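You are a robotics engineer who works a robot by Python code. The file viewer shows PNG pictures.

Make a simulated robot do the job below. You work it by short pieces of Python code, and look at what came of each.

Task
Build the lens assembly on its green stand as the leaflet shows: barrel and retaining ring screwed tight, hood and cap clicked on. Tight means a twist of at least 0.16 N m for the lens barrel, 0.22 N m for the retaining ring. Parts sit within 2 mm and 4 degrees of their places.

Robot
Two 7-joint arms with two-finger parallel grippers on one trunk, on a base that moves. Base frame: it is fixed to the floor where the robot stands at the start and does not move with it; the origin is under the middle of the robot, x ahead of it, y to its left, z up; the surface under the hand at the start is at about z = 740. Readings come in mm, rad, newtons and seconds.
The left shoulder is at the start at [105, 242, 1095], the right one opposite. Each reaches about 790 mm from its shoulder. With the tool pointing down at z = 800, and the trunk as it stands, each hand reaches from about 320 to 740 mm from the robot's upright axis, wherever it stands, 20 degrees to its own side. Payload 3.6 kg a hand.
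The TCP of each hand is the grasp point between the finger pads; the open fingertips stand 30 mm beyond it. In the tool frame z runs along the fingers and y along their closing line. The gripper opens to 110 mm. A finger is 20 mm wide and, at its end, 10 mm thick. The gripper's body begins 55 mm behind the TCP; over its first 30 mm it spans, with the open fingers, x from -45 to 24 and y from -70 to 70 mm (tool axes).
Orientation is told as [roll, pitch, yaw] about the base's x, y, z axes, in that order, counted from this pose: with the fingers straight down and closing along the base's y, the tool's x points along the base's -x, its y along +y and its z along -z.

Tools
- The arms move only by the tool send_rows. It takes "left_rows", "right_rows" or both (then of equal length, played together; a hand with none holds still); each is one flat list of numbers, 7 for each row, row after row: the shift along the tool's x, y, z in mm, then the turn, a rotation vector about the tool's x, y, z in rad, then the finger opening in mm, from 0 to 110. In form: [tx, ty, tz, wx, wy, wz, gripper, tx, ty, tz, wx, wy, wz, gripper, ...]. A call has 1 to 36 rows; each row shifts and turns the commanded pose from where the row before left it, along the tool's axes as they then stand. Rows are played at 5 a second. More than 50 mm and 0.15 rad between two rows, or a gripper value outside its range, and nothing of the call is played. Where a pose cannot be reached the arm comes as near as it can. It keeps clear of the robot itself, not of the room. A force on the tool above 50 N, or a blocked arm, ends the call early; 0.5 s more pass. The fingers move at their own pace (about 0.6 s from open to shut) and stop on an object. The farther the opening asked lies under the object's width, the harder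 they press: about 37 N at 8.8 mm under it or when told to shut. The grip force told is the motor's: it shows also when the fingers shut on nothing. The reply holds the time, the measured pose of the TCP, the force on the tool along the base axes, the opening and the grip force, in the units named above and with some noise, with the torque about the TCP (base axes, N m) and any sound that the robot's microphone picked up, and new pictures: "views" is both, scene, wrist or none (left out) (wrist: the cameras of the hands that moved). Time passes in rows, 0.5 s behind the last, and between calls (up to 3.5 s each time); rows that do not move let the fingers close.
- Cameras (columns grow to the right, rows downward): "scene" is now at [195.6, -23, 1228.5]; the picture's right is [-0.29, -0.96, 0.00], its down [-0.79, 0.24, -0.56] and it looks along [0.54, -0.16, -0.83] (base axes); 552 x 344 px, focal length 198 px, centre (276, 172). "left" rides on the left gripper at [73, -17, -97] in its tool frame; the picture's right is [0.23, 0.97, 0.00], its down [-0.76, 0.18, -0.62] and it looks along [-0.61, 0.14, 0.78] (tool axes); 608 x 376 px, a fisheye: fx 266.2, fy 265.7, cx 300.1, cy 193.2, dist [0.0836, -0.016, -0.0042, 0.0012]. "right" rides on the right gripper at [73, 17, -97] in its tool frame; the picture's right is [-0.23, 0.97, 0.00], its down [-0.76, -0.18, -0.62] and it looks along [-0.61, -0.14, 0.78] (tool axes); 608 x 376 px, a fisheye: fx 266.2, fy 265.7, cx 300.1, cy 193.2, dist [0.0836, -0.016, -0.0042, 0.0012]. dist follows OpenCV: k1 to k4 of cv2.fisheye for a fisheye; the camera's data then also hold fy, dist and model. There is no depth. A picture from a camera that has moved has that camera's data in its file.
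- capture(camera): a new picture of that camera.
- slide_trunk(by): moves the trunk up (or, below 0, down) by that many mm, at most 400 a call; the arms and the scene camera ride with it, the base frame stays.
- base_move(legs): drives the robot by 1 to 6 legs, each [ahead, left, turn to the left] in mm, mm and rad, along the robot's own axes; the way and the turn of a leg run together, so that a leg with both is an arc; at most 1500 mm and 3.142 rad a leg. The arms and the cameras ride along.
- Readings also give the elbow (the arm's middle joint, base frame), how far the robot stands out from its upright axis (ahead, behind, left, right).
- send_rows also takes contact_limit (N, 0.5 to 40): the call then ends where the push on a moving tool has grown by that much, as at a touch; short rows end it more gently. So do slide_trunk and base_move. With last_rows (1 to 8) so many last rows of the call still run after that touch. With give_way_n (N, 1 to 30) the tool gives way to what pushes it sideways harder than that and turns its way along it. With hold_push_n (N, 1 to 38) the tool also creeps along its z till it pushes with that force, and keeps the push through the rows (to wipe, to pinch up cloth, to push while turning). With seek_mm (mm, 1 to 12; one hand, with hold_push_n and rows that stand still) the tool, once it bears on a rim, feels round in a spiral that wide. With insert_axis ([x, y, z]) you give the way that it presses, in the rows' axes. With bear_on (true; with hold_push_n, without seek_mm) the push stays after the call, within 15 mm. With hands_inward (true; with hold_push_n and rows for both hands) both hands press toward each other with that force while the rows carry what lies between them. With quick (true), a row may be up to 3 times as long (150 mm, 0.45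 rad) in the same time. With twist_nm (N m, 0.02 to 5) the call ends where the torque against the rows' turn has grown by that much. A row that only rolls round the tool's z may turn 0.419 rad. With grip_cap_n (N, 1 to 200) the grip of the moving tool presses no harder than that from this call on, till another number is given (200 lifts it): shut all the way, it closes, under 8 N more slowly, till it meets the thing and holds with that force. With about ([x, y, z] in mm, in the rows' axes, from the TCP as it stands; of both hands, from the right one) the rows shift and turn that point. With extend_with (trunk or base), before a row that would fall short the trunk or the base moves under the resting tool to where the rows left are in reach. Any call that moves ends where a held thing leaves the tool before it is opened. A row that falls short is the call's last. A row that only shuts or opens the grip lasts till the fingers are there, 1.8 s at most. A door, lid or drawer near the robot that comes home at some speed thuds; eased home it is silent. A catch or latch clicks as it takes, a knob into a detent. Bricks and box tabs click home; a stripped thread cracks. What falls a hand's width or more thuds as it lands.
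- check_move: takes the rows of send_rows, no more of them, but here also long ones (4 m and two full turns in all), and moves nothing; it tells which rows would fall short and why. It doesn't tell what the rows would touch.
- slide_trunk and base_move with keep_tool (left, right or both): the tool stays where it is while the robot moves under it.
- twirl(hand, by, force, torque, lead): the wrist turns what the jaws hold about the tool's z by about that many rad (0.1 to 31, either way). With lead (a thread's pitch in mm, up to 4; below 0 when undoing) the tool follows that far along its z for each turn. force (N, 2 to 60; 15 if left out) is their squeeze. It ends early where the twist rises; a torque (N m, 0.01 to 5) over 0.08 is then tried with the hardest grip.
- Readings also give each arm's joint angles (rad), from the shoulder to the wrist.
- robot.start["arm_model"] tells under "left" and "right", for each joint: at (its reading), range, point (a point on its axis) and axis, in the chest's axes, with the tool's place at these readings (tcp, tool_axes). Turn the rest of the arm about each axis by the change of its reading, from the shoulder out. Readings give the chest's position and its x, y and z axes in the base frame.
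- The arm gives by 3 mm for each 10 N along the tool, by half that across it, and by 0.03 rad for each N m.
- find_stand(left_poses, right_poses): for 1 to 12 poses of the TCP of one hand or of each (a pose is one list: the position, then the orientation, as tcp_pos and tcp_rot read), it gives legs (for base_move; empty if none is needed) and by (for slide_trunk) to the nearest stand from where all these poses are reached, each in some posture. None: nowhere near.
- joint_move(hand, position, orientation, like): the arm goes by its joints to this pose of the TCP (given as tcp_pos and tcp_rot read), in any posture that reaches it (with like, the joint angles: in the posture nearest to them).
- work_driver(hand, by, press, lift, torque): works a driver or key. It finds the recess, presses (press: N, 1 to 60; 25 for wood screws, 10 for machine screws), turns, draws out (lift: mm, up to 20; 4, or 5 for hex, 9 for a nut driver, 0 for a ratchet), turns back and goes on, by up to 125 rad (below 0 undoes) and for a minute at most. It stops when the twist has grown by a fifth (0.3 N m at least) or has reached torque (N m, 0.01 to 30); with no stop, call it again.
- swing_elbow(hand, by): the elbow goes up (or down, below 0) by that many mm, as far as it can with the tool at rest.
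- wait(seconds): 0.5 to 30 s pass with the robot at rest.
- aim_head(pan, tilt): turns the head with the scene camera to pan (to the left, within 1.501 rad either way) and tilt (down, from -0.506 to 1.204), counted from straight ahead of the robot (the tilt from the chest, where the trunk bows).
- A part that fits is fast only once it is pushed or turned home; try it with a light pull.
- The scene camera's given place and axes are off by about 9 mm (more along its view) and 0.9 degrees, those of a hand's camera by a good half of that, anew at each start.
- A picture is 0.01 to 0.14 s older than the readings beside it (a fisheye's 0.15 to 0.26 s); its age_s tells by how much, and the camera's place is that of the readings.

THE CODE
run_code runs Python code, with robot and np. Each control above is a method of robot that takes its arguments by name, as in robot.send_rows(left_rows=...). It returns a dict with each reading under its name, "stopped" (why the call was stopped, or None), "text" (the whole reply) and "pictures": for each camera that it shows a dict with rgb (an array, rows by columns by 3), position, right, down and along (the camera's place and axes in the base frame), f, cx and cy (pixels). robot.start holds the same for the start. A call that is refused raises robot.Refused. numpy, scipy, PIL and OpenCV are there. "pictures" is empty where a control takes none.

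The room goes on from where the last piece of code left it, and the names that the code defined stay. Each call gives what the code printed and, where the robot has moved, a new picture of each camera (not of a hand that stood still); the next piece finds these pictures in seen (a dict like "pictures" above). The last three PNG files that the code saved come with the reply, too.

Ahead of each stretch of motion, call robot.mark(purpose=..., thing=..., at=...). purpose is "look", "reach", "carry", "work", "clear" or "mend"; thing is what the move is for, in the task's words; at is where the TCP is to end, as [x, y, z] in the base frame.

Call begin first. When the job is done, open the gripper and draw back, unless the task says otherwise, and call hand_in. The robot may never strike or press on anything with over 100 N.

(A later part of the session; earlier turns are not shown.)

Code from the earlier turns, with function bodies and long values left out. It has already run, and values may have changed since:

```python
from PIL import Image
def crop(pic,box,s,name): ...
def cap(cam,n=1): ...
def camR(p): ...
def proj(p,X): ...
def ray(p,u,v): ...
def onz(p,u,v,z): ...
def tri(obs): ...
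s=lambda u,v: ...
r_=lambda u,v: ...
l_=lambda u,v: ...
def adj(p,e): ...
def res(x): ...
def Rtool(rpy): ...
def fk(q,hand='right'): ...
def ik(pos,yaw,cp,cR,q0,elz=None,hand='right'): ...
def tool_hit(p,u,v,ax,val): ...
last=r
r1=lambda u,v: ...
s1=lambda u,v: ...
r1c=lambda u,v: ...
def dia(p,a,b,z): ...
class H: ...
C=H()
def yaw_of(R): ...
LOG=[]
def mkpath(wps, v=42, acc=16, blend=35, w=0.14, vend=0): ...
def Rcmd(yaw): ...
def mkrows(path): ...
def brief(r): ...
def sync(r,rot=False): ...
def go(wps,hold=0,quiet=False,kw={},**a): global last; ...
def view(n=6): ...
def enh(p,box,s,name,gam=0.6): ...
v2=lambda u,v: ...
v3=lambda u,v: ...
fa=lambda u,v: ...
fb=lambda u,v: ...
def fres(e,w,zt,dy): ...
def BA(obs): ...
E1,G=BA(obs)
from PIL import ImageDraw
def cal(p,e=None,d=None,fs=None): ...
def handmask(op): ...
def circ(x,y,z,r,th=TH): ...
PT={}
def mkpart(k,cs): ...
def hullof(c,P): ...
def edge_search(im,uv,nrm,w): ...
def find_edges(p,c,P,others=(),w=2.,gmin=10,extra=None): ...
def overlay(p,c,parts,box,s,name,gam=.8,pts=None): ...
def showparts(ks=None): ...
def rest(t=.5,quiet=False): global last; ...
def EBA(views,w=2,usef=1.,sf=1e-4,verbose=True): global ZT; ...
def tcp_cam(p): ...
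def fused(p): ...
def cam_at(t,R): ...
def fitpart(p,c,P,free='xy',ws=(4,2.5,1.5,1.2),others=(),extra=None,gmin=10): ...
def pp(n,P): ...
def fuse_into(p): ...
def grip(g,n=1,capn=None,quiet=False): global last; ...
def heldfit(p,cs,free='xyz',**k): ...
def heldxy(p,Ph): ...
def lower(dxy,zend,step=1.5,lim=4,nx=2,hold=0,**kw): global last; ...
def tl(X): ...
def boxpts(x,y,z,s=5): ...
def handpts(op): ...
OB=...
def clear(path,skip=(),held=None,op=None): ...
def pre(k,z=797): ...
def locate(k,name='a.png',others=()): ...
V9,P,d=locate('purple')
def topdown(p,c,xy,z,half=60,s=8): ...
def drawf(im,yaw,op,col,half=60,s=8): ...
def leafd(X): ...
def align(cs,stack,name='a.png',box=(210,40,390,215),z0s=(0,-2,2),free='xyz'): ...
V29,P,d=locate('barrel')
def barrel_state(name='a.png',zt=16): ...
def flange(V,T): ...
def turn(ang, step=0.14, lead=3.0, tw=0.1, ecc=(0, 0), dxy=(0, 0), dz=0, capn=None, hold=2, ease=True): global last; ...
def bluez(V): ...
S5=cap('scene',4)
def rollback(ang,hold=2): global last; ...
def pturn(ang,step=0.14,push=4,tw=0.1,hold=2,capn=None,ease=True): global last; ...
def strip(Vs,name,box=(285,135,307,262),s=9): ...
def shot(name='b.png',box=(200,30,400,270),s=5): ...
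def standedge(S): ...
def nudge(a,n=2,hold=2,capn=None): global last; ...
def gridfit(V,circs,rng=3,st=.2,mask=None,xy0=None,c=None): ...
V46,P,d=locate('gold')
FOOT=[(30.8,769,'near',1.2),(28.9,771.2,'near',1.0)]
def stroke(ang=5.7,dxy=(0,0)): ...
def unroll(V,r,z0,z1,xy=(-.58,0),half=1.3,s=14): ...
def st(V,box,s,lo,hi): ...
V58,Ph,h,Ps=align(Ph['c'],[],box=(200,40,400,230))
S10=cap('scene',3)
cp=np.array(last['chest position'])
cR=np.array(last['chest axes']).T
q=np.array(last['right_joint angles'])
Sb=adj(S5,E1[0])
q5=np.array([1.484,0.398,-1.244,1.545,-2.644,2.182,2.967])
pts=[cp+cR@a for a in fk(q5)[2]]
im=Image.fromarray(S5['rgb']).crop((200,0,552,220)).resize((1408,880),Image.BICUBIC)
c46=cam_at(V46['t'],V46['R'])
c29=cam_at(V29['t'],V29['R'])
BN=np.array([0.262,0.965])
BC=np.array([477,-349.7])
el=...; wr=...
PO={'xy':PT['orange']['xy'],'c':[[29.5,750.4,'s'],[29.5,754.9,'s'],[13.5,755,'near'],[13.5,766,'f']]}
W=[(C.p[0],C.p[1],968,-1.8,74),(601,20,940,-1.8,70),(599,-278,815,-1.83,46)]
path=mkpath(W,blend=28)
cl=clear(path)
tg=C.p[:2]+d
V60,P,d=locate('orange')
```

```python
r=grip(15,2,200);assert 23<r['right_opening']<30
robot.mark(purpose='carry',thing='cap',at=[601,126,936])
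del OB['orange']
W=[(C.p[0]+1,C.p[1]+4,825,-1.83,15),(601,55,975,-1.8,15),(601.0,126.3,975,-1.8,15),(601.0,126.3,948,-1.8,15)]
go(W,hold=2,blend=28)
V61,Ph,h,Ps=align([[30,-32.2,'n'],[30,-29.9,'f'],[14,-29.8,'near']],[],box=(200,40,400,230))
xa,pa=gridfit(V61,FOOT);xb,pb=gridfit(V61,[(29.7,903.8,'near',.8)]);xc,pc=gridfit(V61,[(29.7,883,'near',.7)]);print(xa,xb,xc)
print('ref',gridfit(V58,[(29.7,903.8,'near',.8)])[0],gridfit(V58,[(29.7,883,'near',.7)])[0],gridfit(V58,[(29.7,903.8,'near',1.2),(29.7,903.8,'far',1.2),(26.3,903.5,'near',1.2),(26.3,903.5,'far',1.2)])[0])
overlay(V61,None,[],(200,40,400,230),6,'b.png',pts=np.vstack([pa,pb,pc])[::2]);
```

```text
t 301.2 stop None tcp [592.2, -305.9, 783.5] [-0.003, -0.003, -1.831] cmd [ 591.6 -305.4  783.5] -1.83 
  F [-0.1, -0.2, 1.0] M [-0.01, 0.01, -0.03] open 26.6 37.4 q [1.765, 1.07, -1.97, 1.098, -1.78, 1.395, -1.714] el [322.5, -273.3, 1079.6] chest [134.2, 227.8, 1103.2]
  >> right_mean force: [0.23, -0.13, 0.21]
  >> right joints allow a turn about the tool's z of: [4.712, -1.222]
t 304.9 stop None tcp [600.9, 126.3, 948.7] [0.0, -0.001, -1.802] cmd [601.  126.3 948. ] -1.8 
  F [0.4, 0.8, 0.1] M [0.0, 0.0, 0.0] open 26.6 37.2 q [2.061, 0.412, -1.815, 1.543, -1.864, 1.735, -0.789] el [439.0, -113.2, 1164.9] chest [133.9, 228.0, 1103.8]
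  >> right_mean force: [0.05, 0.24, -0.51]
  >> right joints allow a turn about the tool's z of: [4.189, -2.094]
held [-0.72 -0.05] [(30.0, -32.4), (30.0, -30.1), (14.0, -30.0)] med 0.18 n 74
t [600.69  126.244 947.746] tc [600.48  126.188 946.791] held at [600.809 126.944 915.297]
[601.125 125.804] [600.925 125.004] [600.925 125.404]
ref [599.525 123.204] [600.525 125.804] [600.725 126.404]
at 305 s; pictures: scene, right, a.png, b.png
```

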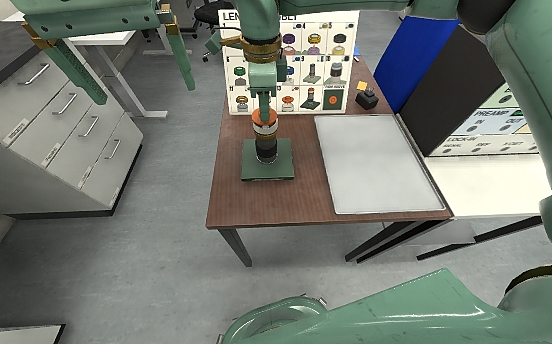

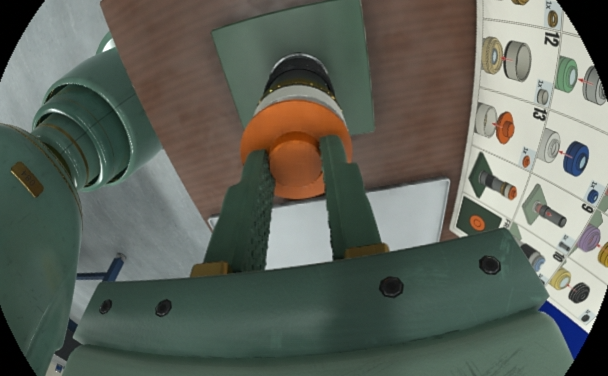

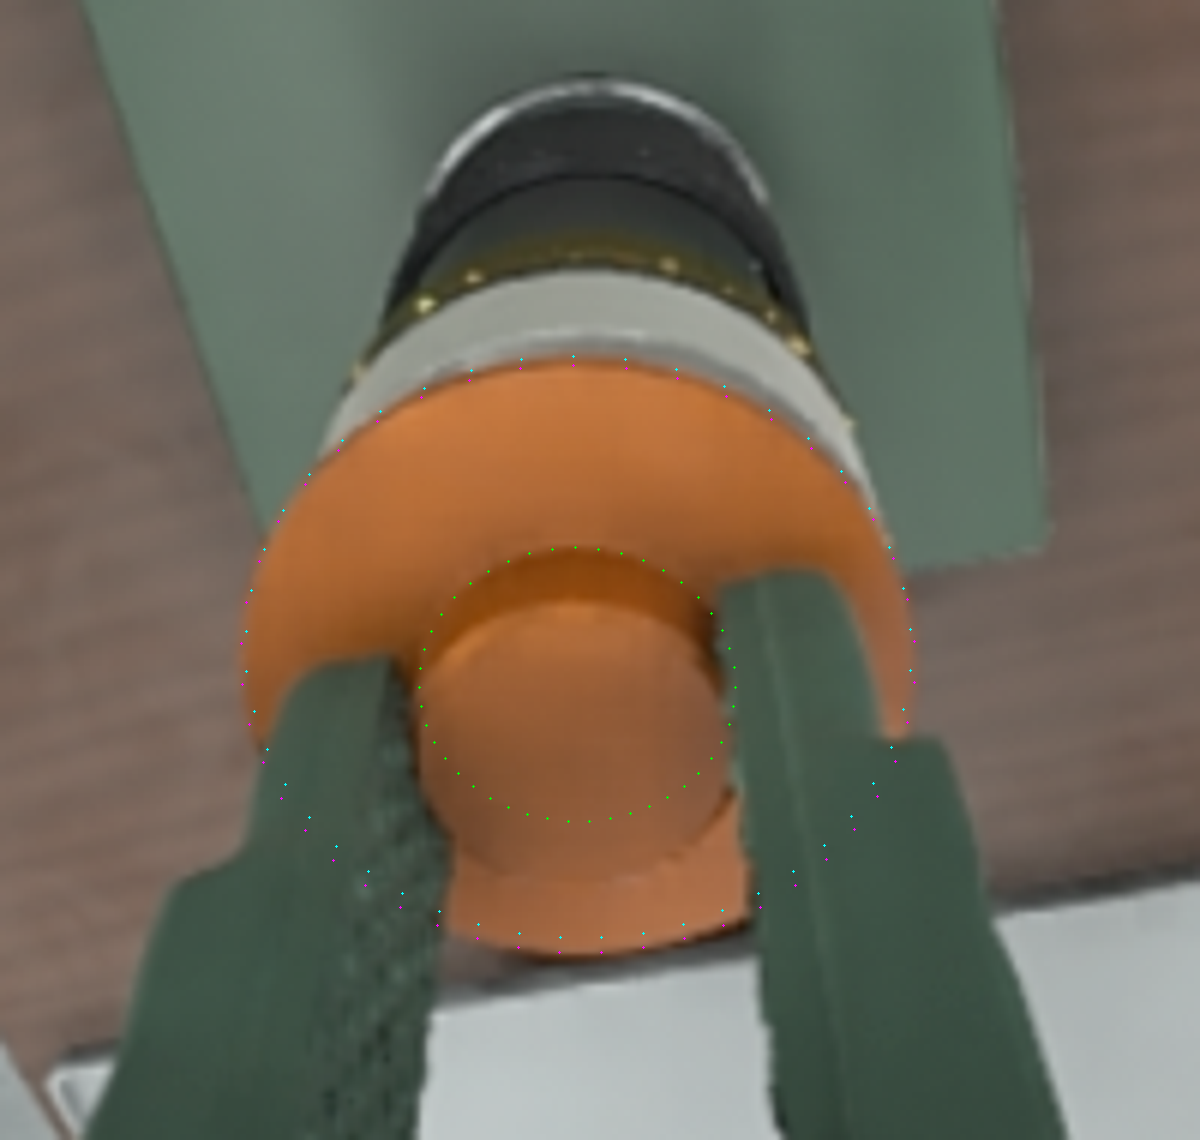

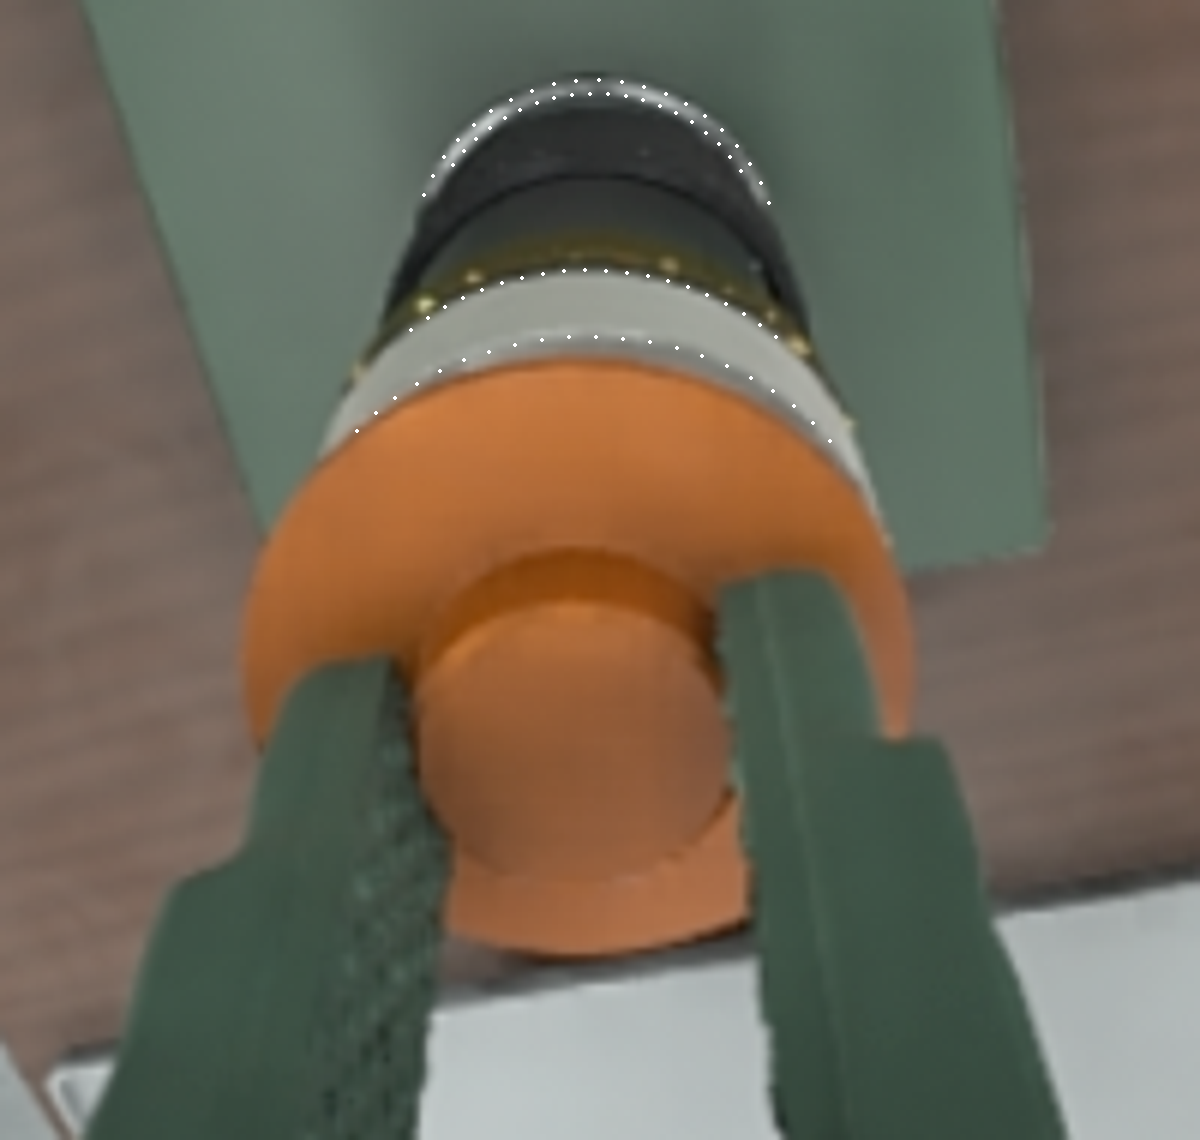

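```python
r=lower([0.2,-1.0],931,step=1.4,lim=7,hold=2,nx=1)
rest()
V62,Ph,h,Ps=align(Ph['c'],[],box=(200,40,400,230))
print(gridfit(V62,FOOT)[0],gridfit(V62,[(29.7,883,'near',.7)])[0])
```

```text
t 307.7 stop stopped in row 11 (right hand): the force on the tool changed by as much as was asked; the commanded pose now lies on the row's line, as far along as the tool got tcp [601.4, 124.7, 938.6] [-0.002, -0.003, -1.803] cmd [601.2 125.3 938.6] -1.8 
  F [-3.0, -0.7, 2.2] M [-0.05, 0.08, -0.01] open 26.6 37.2 q [2.044, 0.414, -1.82, 1.541, -1.871, 1.719, -0.784] el [443.3, -113.4, 1163.7] chest [133.7, 228.4, 1102.9]
  >> right joints allow a turn about the tool's z of: [4.189, -2.094]
  >> stopped in row 11 (right hand): the force on the tool changed by as much as was asked; the commanded pose now lies on the row's line, as far along as the tool got
t 308.2 stop None tcp [601.5, 124.8, 938.7] [-0.001, -0.003, -1.803] cmd [601.2 125.3 938.6] -1.8 
  F [-3.1, -1.3, 2.2] M [-0.11, 0.12, -0.04] open 26.6 37.0 q [2.044, 0.41, -1.82, 1.539, -1.871, 1.721, -0.784] el [443.0, -113.5, 1160.1] chest [133.7, 228.3, 1103.0]
  >> right_mean force: [-2.37, -1.2, 1.46]
held [-1.09  0.03] [(30.0, -31.8), (30.0, -29.5), (14.0, -29.4)] med 0.32 n 76
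t [601.442 124.822 938.401] tc [601.383 124.844 938.102] held at [601.669 125.787 906.576]
[601.325 125.404] [600.925 125.204]
at 308 s; pictures: scene, right, a.png
```

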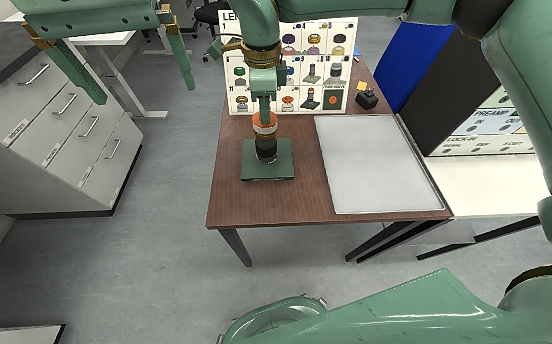

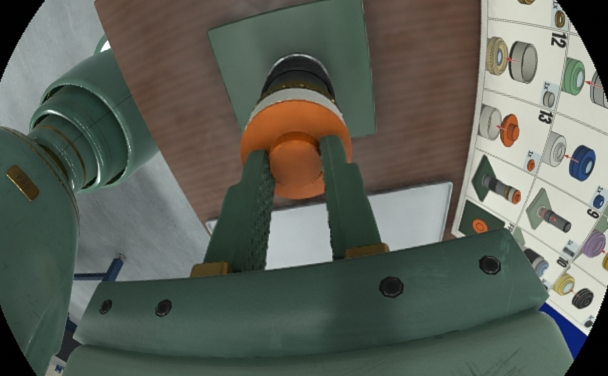

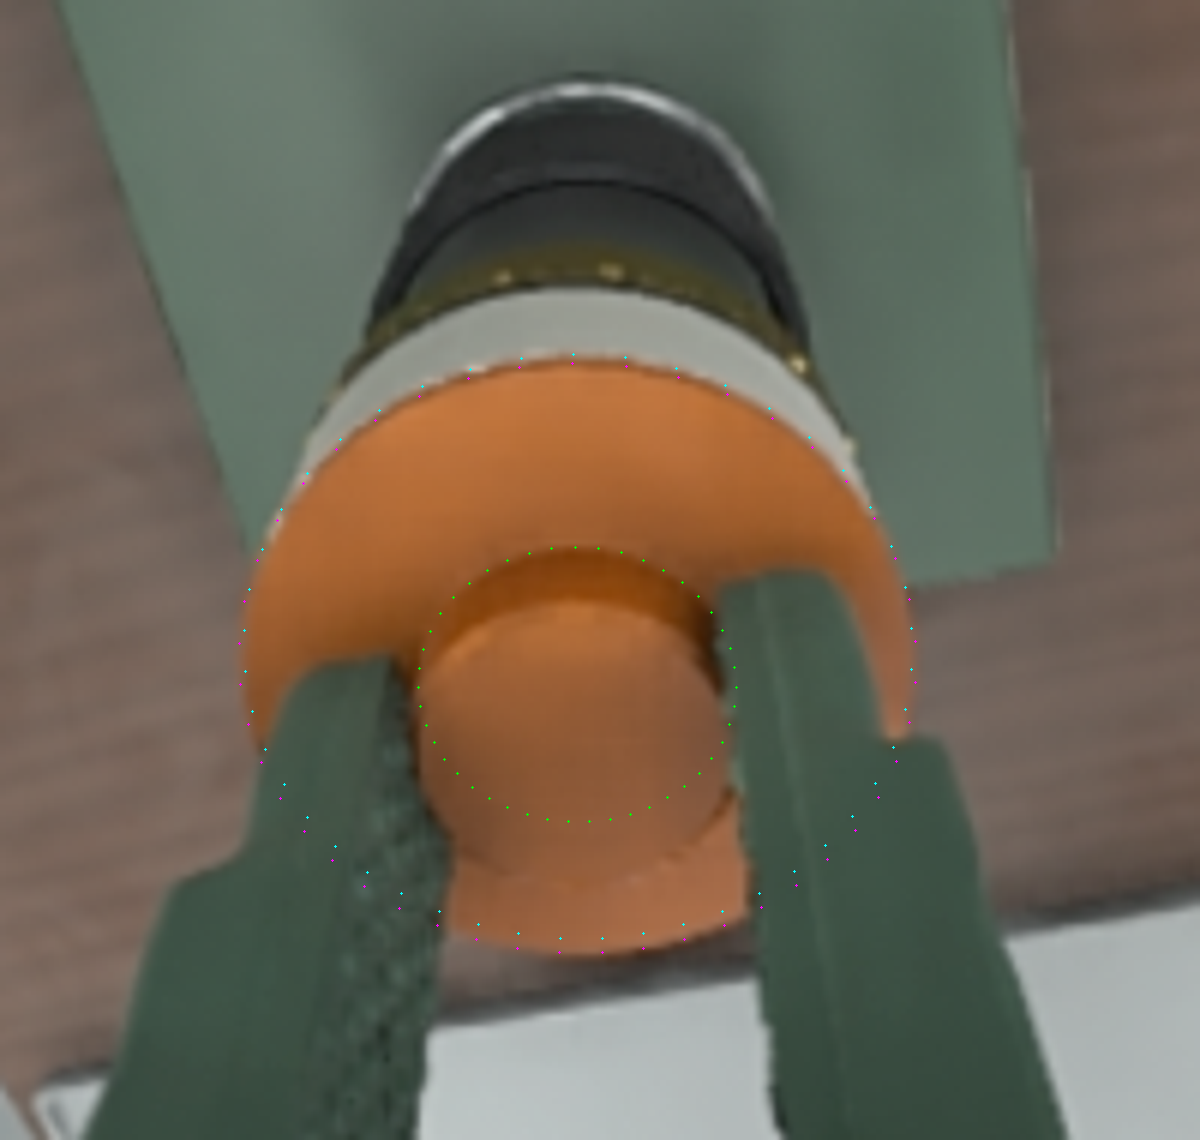

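```python
robot.mark(purpose='work',thing='cap',at=[601,126,936])
r=lower([-0.4,-0.1],C.p[2]-6.5,step=0.9,lim=16,hold=2,nx=1)
V63,Ph,h,Ps=align(Ph['c'],[],box=(200,40,400,230))
```

```text
t 310.4 stop None tcp [602.1, 124.5, 937.8] [0.001, -0.001, -1.803] cmd [600.8 125.2 932.1] -1.8 
  F [-2.2, -2.3, 11.0] M [-0.06, 0.13, -0.04] open 26.6 37.2 q [2.04, 0.414, -1.82, 1.543, -1.873, 1.716, -0.78] el [440.3, -111.7, 1159.0] chest [133.3, 229.0, 1103.0]
  >> right_mean force: [-1.55, -2.28, 10.99]
  >> right joints allow a turn about the tool's z of: [4.189, -2.269]
  >> heard: snap
held [-1.25  0.25] [(30.0, -31.5), (30.0, -29.2), (14.0, -29.1)] med 0.32 n 78
t [601.58  125.207 937.65 ] tc [601.059 125.913 937.5  ] held at [602.113 126.34  906.136]
at 310 s; pictures: scene, a.png
```

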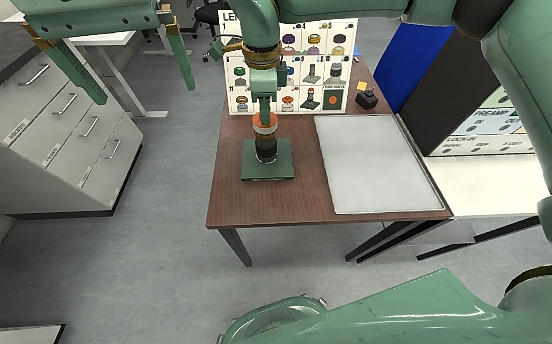

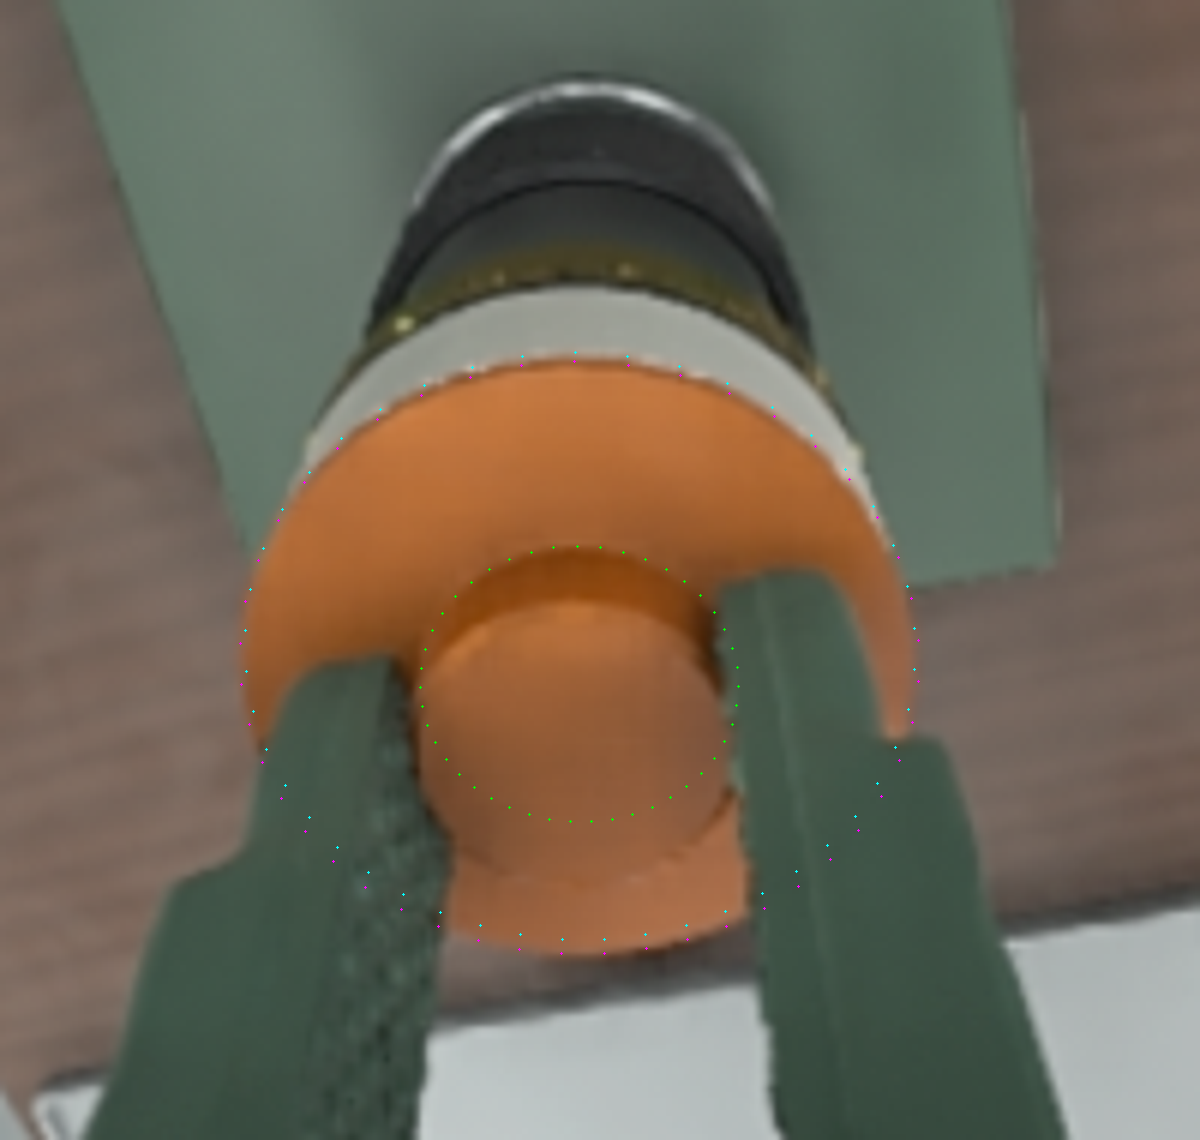

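```python
r=lower([0,0],C.p[2]+5.3,step=1,lim=None,hold=4)
```

```text
t 311.5 stop None tcp [602.0, 124.5, 937.8] [0.001, -0.001, -1.803] cmd [600.8 125.2 937.4] -1.8 
  F [1.1, -0.8, 0.7] M [0.0, 0.01, -0.03] open 26.6 36.5 q [2.042, 0.415, -1.82, 1.55, -1.874, 1.716, -0.777] el [443.0, -116.1, 1163.5] chest [133.0, 229.1, 1105.0]
  >> right_mean force: [0.71, -0.96, 1.92]
  >> right joints allow a turn about the tool's z of: [4.189, -2.269]
at 312 s; pictures: scene
```

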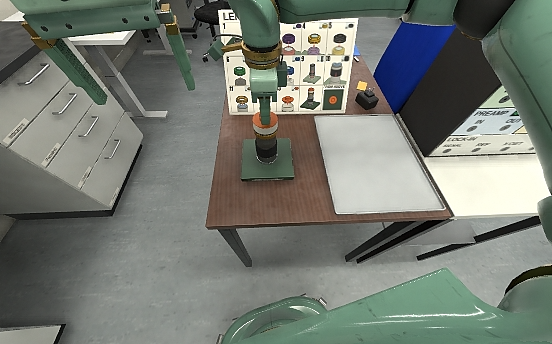

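```python
r=lower([0,0],C.p[2]+1.9,step=.7,lim=None,hold=4)
```

```text
t 312.6 stop None tcp [600.5, 125.6, 939.1] [-0.001, 0.0, -1.801] cmd [600.8 125.2 939.3] -1.8 
  F [0.4, -0.5, -0.2] M [0.0, -0.03, -0.02] open 26.6 37.0 q [2.047, 0.417, -1.819, 1.55, -1.871, 1.719, -0.778] el [442.7, -115.4, 1164.1] chest [133.0, 229.2, 1105.0]
  >> right_mean force: [0.57, -0.3, -1.55]
  >> right joints allow a turn about the tool's z of: [4.189, -2.094]
  >> heard: pop
at 313 s; pictures: scene
```

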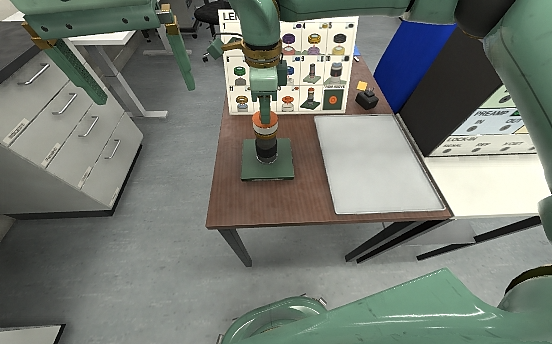

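```python
V64=shot('a.png',(200,40,400,230),6)
robot.mark(purpose='mend',thing='cap',at=[601,126,948])
r=lower([0,0],C.p[2]+8.5,step=2.2,lim=None,hold=3)
V65=shot('b.png',(200,40,400,230),6)
strip([V63,V64,V65],'c.png',(280,48,316,110),12)
```

```text
t 313.5 stop None tcp [601.7, 124.6, 948.3] [-0.001, 0.0, -1.801] cmd [600.8 125.2 947.8] -1.8 
  F [0.6, -0.3, -0.6] M [-0.03, -0.01, 0.04] open 26.6 36.5 q [2.061, 0.414, -1.817, 1.541, -1.862, 1.735, -0.792] el [444.3, -112.1, 1167.5] chest [132.9, 229.2, 1105.0]
  >> right_mean force: [-0.26, 0.01, 0.06]
  >> right joints allow a turn about the tool's z of: [4.189, -2.094]
at 314 s; pictures: scene, right, a.png, b.png, c.png
```

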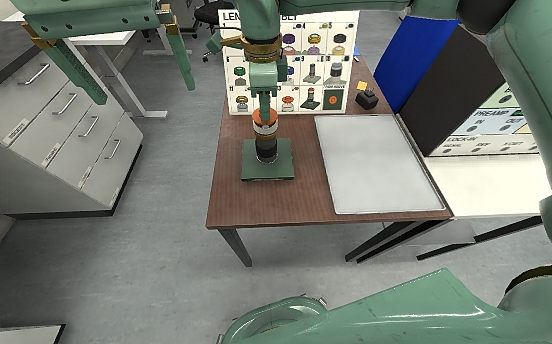

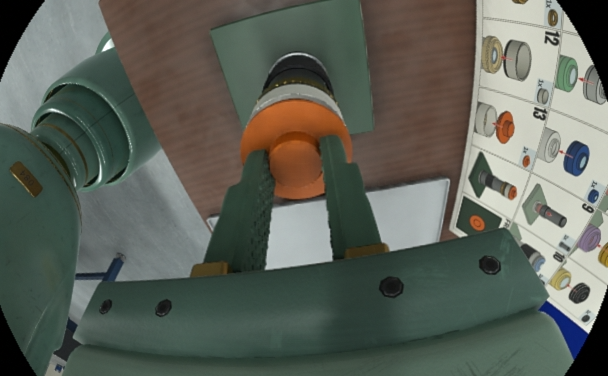

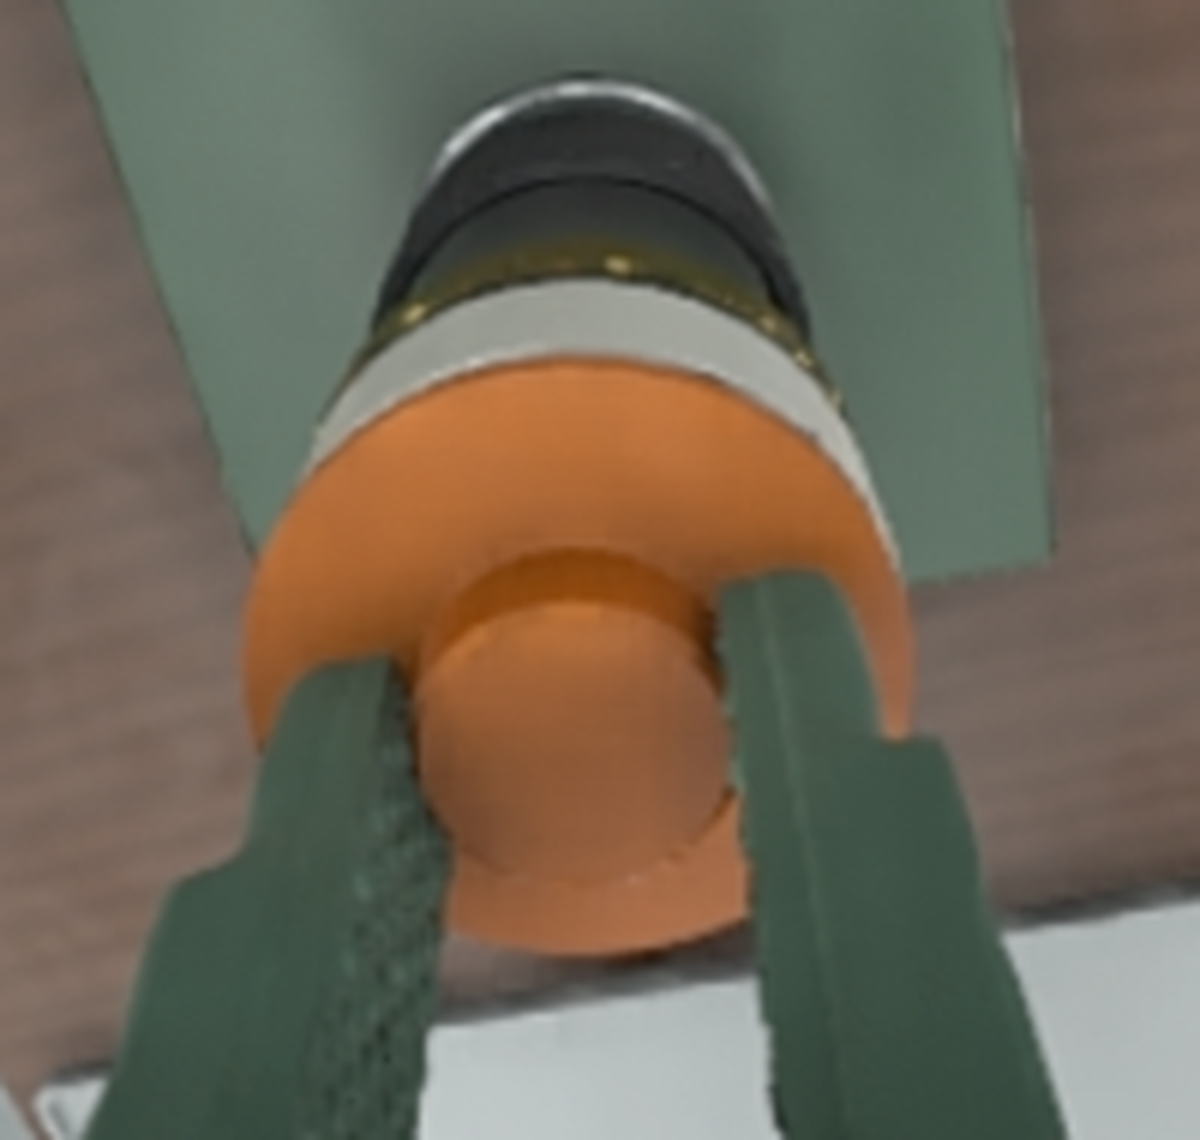

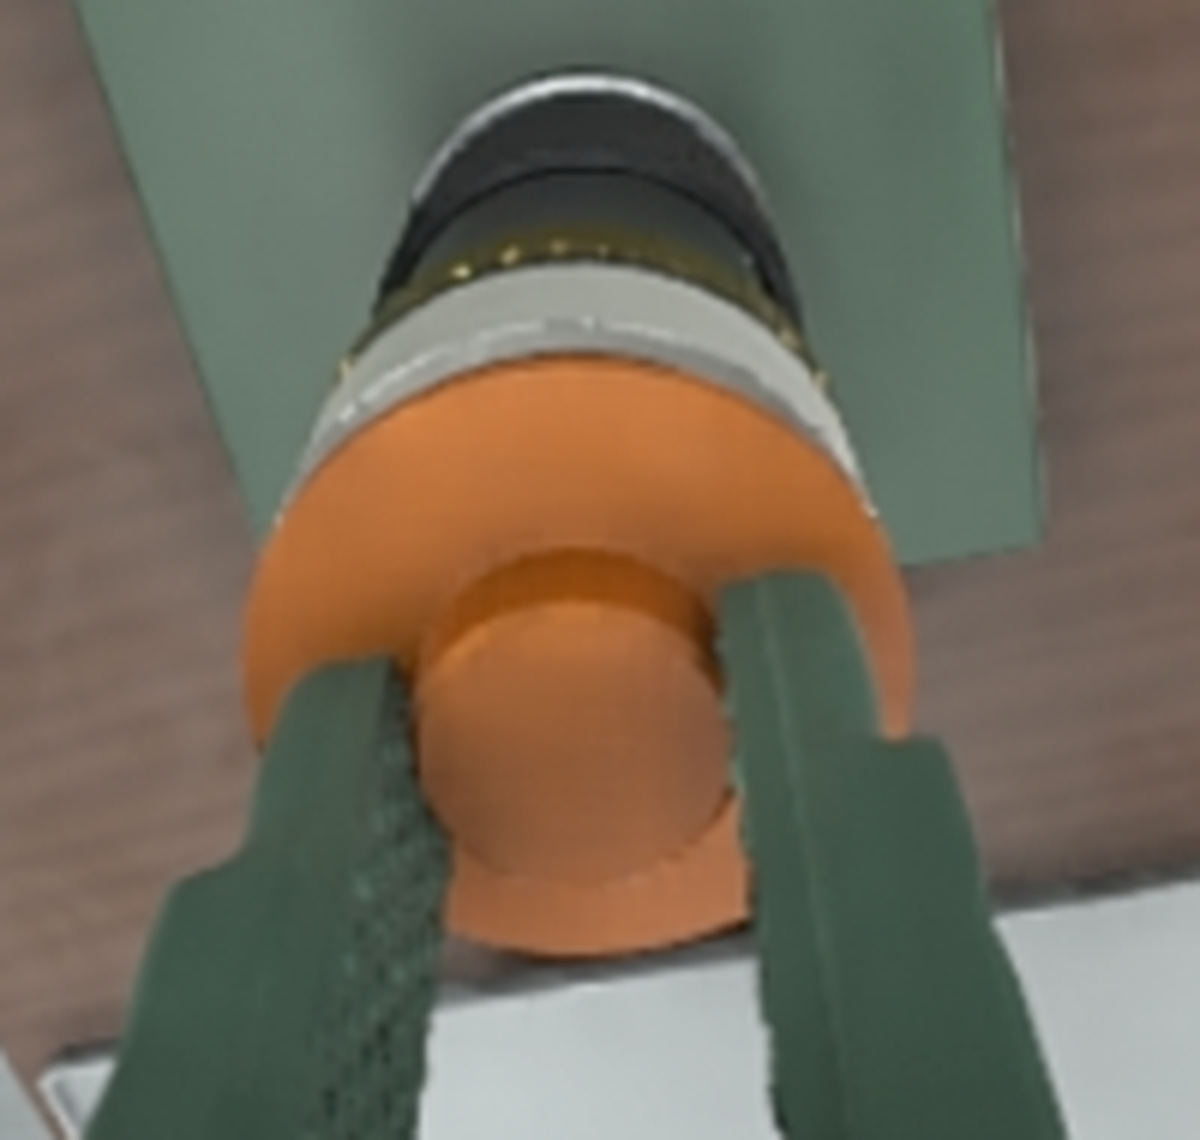

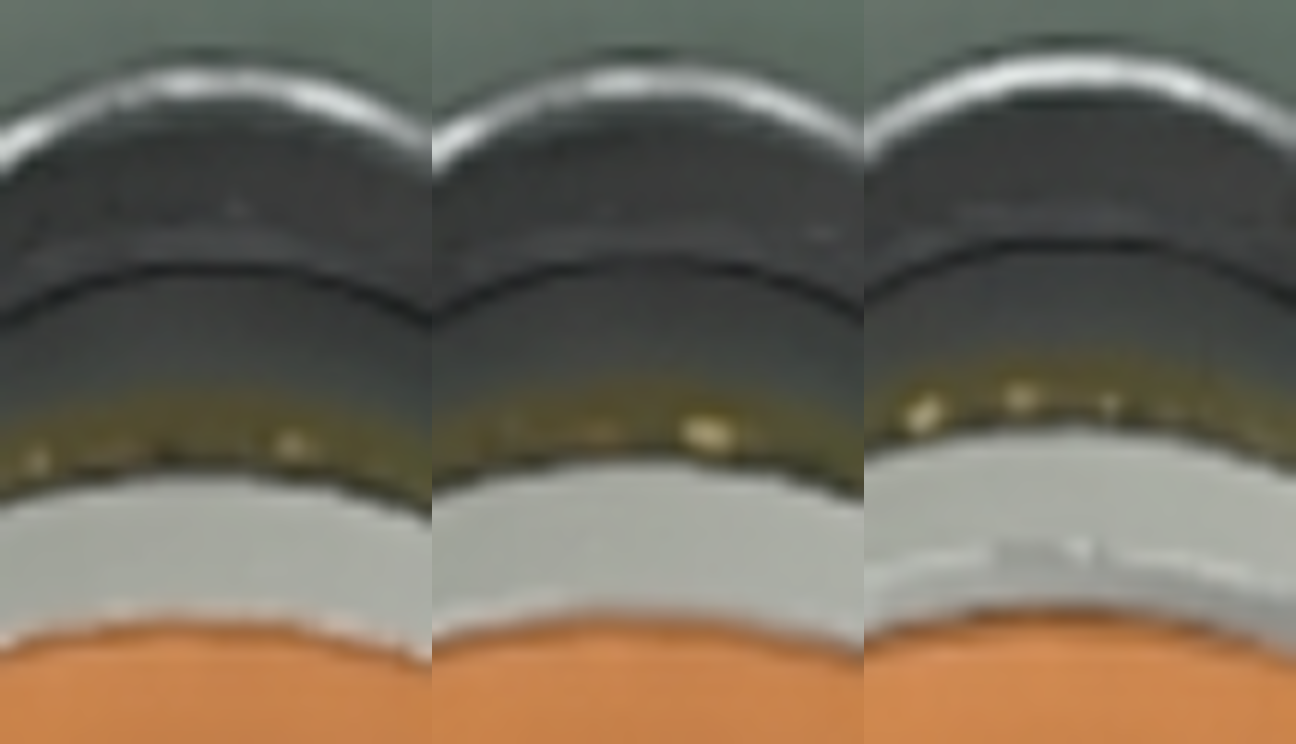

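```python
V,Ph,h,Ps=align([[30,-32.2,'n'],[30,-29.9,'f'],[14,-29.8,'near']],[],box=(200,40,400,230))
print(h)
try:
    print(gridfit(V,FOOT)[0]); print(gridfit(V,[(29.7,883,'near',.7)])[0])
except Exception as e: print(e)
S=cap('scene',6);crop(S,(235,100,300,185),10,'s.png')
L=cap('left',6);crop(L,(100,40,210,150),8,'l.png')
for p,y,r in LOG[-14:]:
    print(p.round(1),y,r['right_tcp_pos'],r.get('right_mean force',r['right_force']),r['right_moment'],r['stopped'],[l for l in r['text'].split('\n') if 'heard' in l])
```

```text
held [-0.87 -0.02] [(30.0, -32.2), (30.0, -29.9), (14.0, -29.8)] med 0.22 n 71
t [601.833 125.038 947.902] tc [601.967 125.476 947.503] held at [601.981 125.884 915.716]
[601.981 125.884 915.716]
[601.325 125.804]
[601.125 125.404]
[601. 126. 926.] -1.8 [601.4, 126.5, 925.9] [0.12, 0.44, -0.6] [-0.04, 0.02, 0.0] None []
[600.8 126.8 913.2] -1.8 [600.8, 127.3, 913.2] [-1.8, 0.1, -1.1] [0.0, 0.0, -0.02] stopped in row 12 (right hand): the force on the tool changed by as much as was asked; the commanded pose now lies on the row's line, as far along as the tool got ['heard: snap']
[600.8 126.8 913.2] -1.8 [600.8, 127.3, 913.2] [-2.22, 0.05, -1.36] [-0.03, -0.01, -0.01] None []
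[600.8 126.8 910. ] -1.8 [600.8, 127.3, 913.2] [0.45, -1.26, 5.86] [-0.06, 0.08, 0.0] None []
[600.8 126.8 913.8] -1.8 [600.8, 127.3, 913.2] [0.75, -0.28, -3.46] [-0.06, 0.01, -0.01] None []
[ 599. -278.  815.] -1.83 [598.4, -277.3, 818.2] [0.74, -0.06, -0.03] [-0.03, -0.02, -0.03] None []
[ 591.6 -305.4  783.5] -1.83 [591.7, -305.7, 783.2] [-0.18, 0.04, -0.48] [0.01, -0.03, 0.03] None []
[601.  126.3 948. ] -1.8 [600.9, 126.3, 948.7] [0.05, 0.24, -0.51] [0.0, 0.0, 0.0] None []
[601.2 125.3 938.6] -1.8 [601.4, 124.7, 938.6] [-3.0, -0.7, 2.2] [-0.05, 0.08, -0.01] stopped in row 11 (right hand): the force on the tool changed by as much as was asked; the commanded pose now lies on the row's line, as far along as the tool got []
[601.2 125.3 938.6] -1.8 [601.5, 124.8, 938.7] [-2.37, -1.2, 1.46] [-0.11, 0.12, -0.04] None []
[600.8 125.2 932.1] -1.8 [602.1, 124.5, 937.8] [-1.55, -2.28, 10.99] [-0.06, 0.13, -0.04] None ['heard: snap']
[600.8 125.2 937.4] -1.8 [602.0, 124.5, 937.8] [0.71, -0.96, 1.92] [0.0, 0.01, -0.03] None []
[600.8 125.2 939.3] -1.8 [600.5, 125.6, 939.1] [0.57, -0.3, -1.55] [0.0, -0.03, -0.02] None ['heard: pop']
[600.8 125.2 947.8] -1.8 [601.7, 124.6, 948.3] [-0.26, 0.01, 0.06] [-0.03, -0.01, 0.04] None []
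at 314 s; pictures: a.png, s.png, l.png
```

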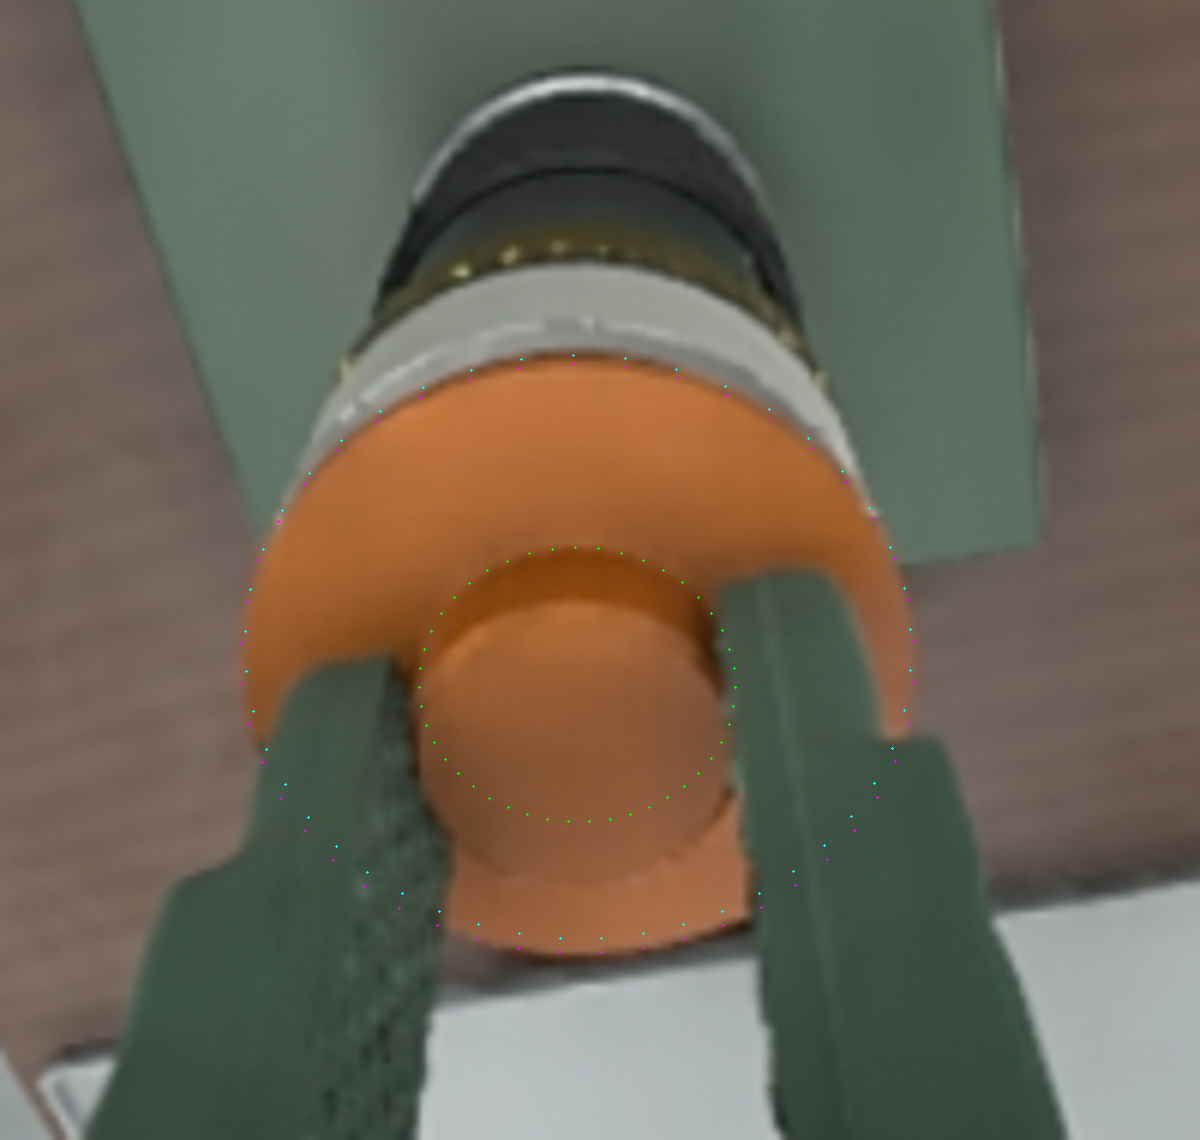

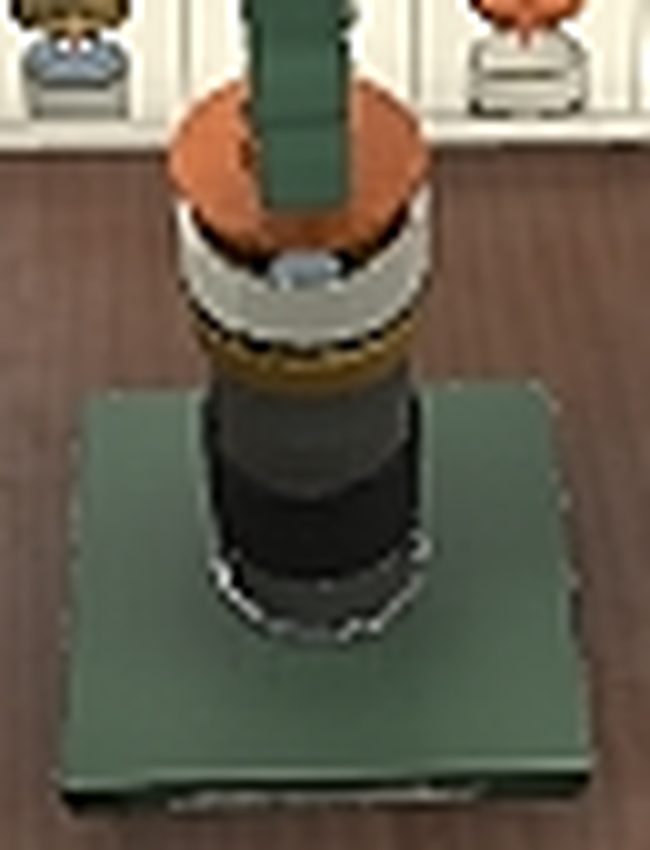

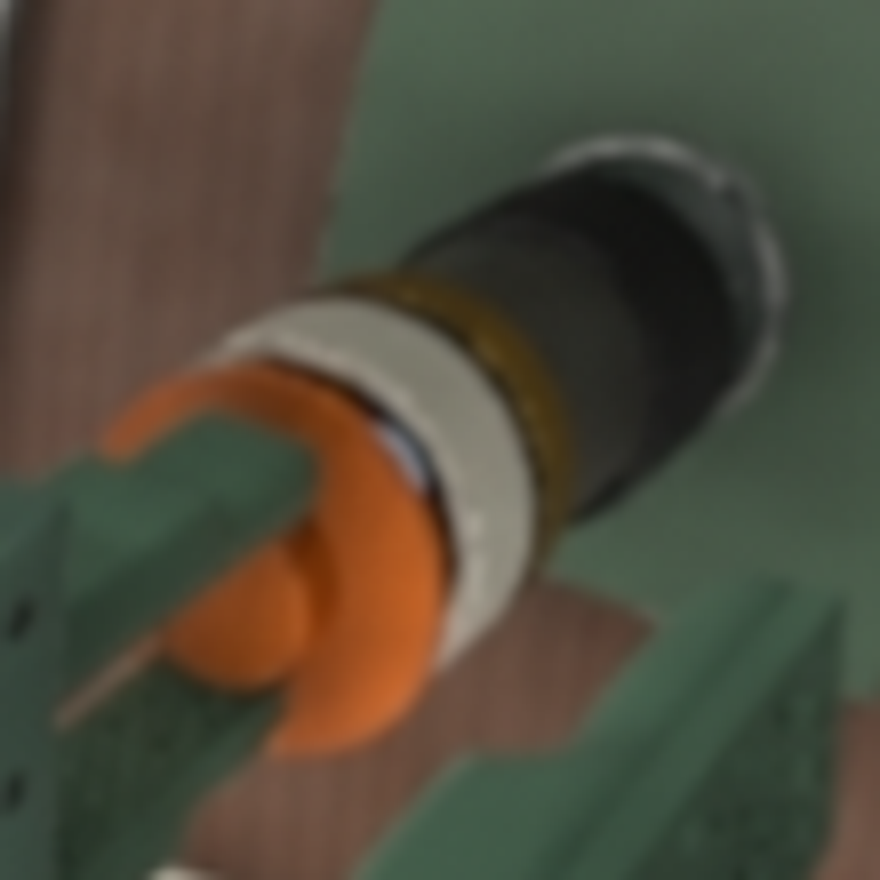

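```python
robot.mark(purpose='work',thing='cap',at=[601.0,125.2,937.0])
r=lower([-0.6,0.2],926.5,step=1.25,lim=17,hold=2,nx=3)
V66=shot('b.png',(200,40,400,230),5)
S=cap('scene',6);crop(S,(235,100,300,185),10,'s.png')
L=cap('left',6);crop(L,(100,40,210,150),8,'l.png')
```

```text
t 317.4 stop stopped in row 17 (right hand): the force on the tool changed by as much as was asked; the commanded pose now lies on the row's line, as far along as the tool got tcp [601.3, 125.7, 936.5] [-0.002, 0.0, -1.803] cmd [600.2 125.4 936.5] -1.8 
  F [-1.7, -0.1, 1.4] M [-0.01, 0.08, 0.0] open 26.6 36.8 q [2.042, 0.415, -1.82, 1.546, -1.873, 1.716, -0.778] el [442.5, -112.6, 1163.0] chest [132.6, 229.2, 1104.9]
  >> right joints allow a turn about the tool's z of: [4.189, -2.269]
  >> heard: snap
  >> stopped in row 17 (right hand): the force on the tool changed by as much as was asked; the commanded pose now lies on the row's line, as far along as the tool got
at 317 s; pictures: scene, right, b.png, s.png, l.png
```

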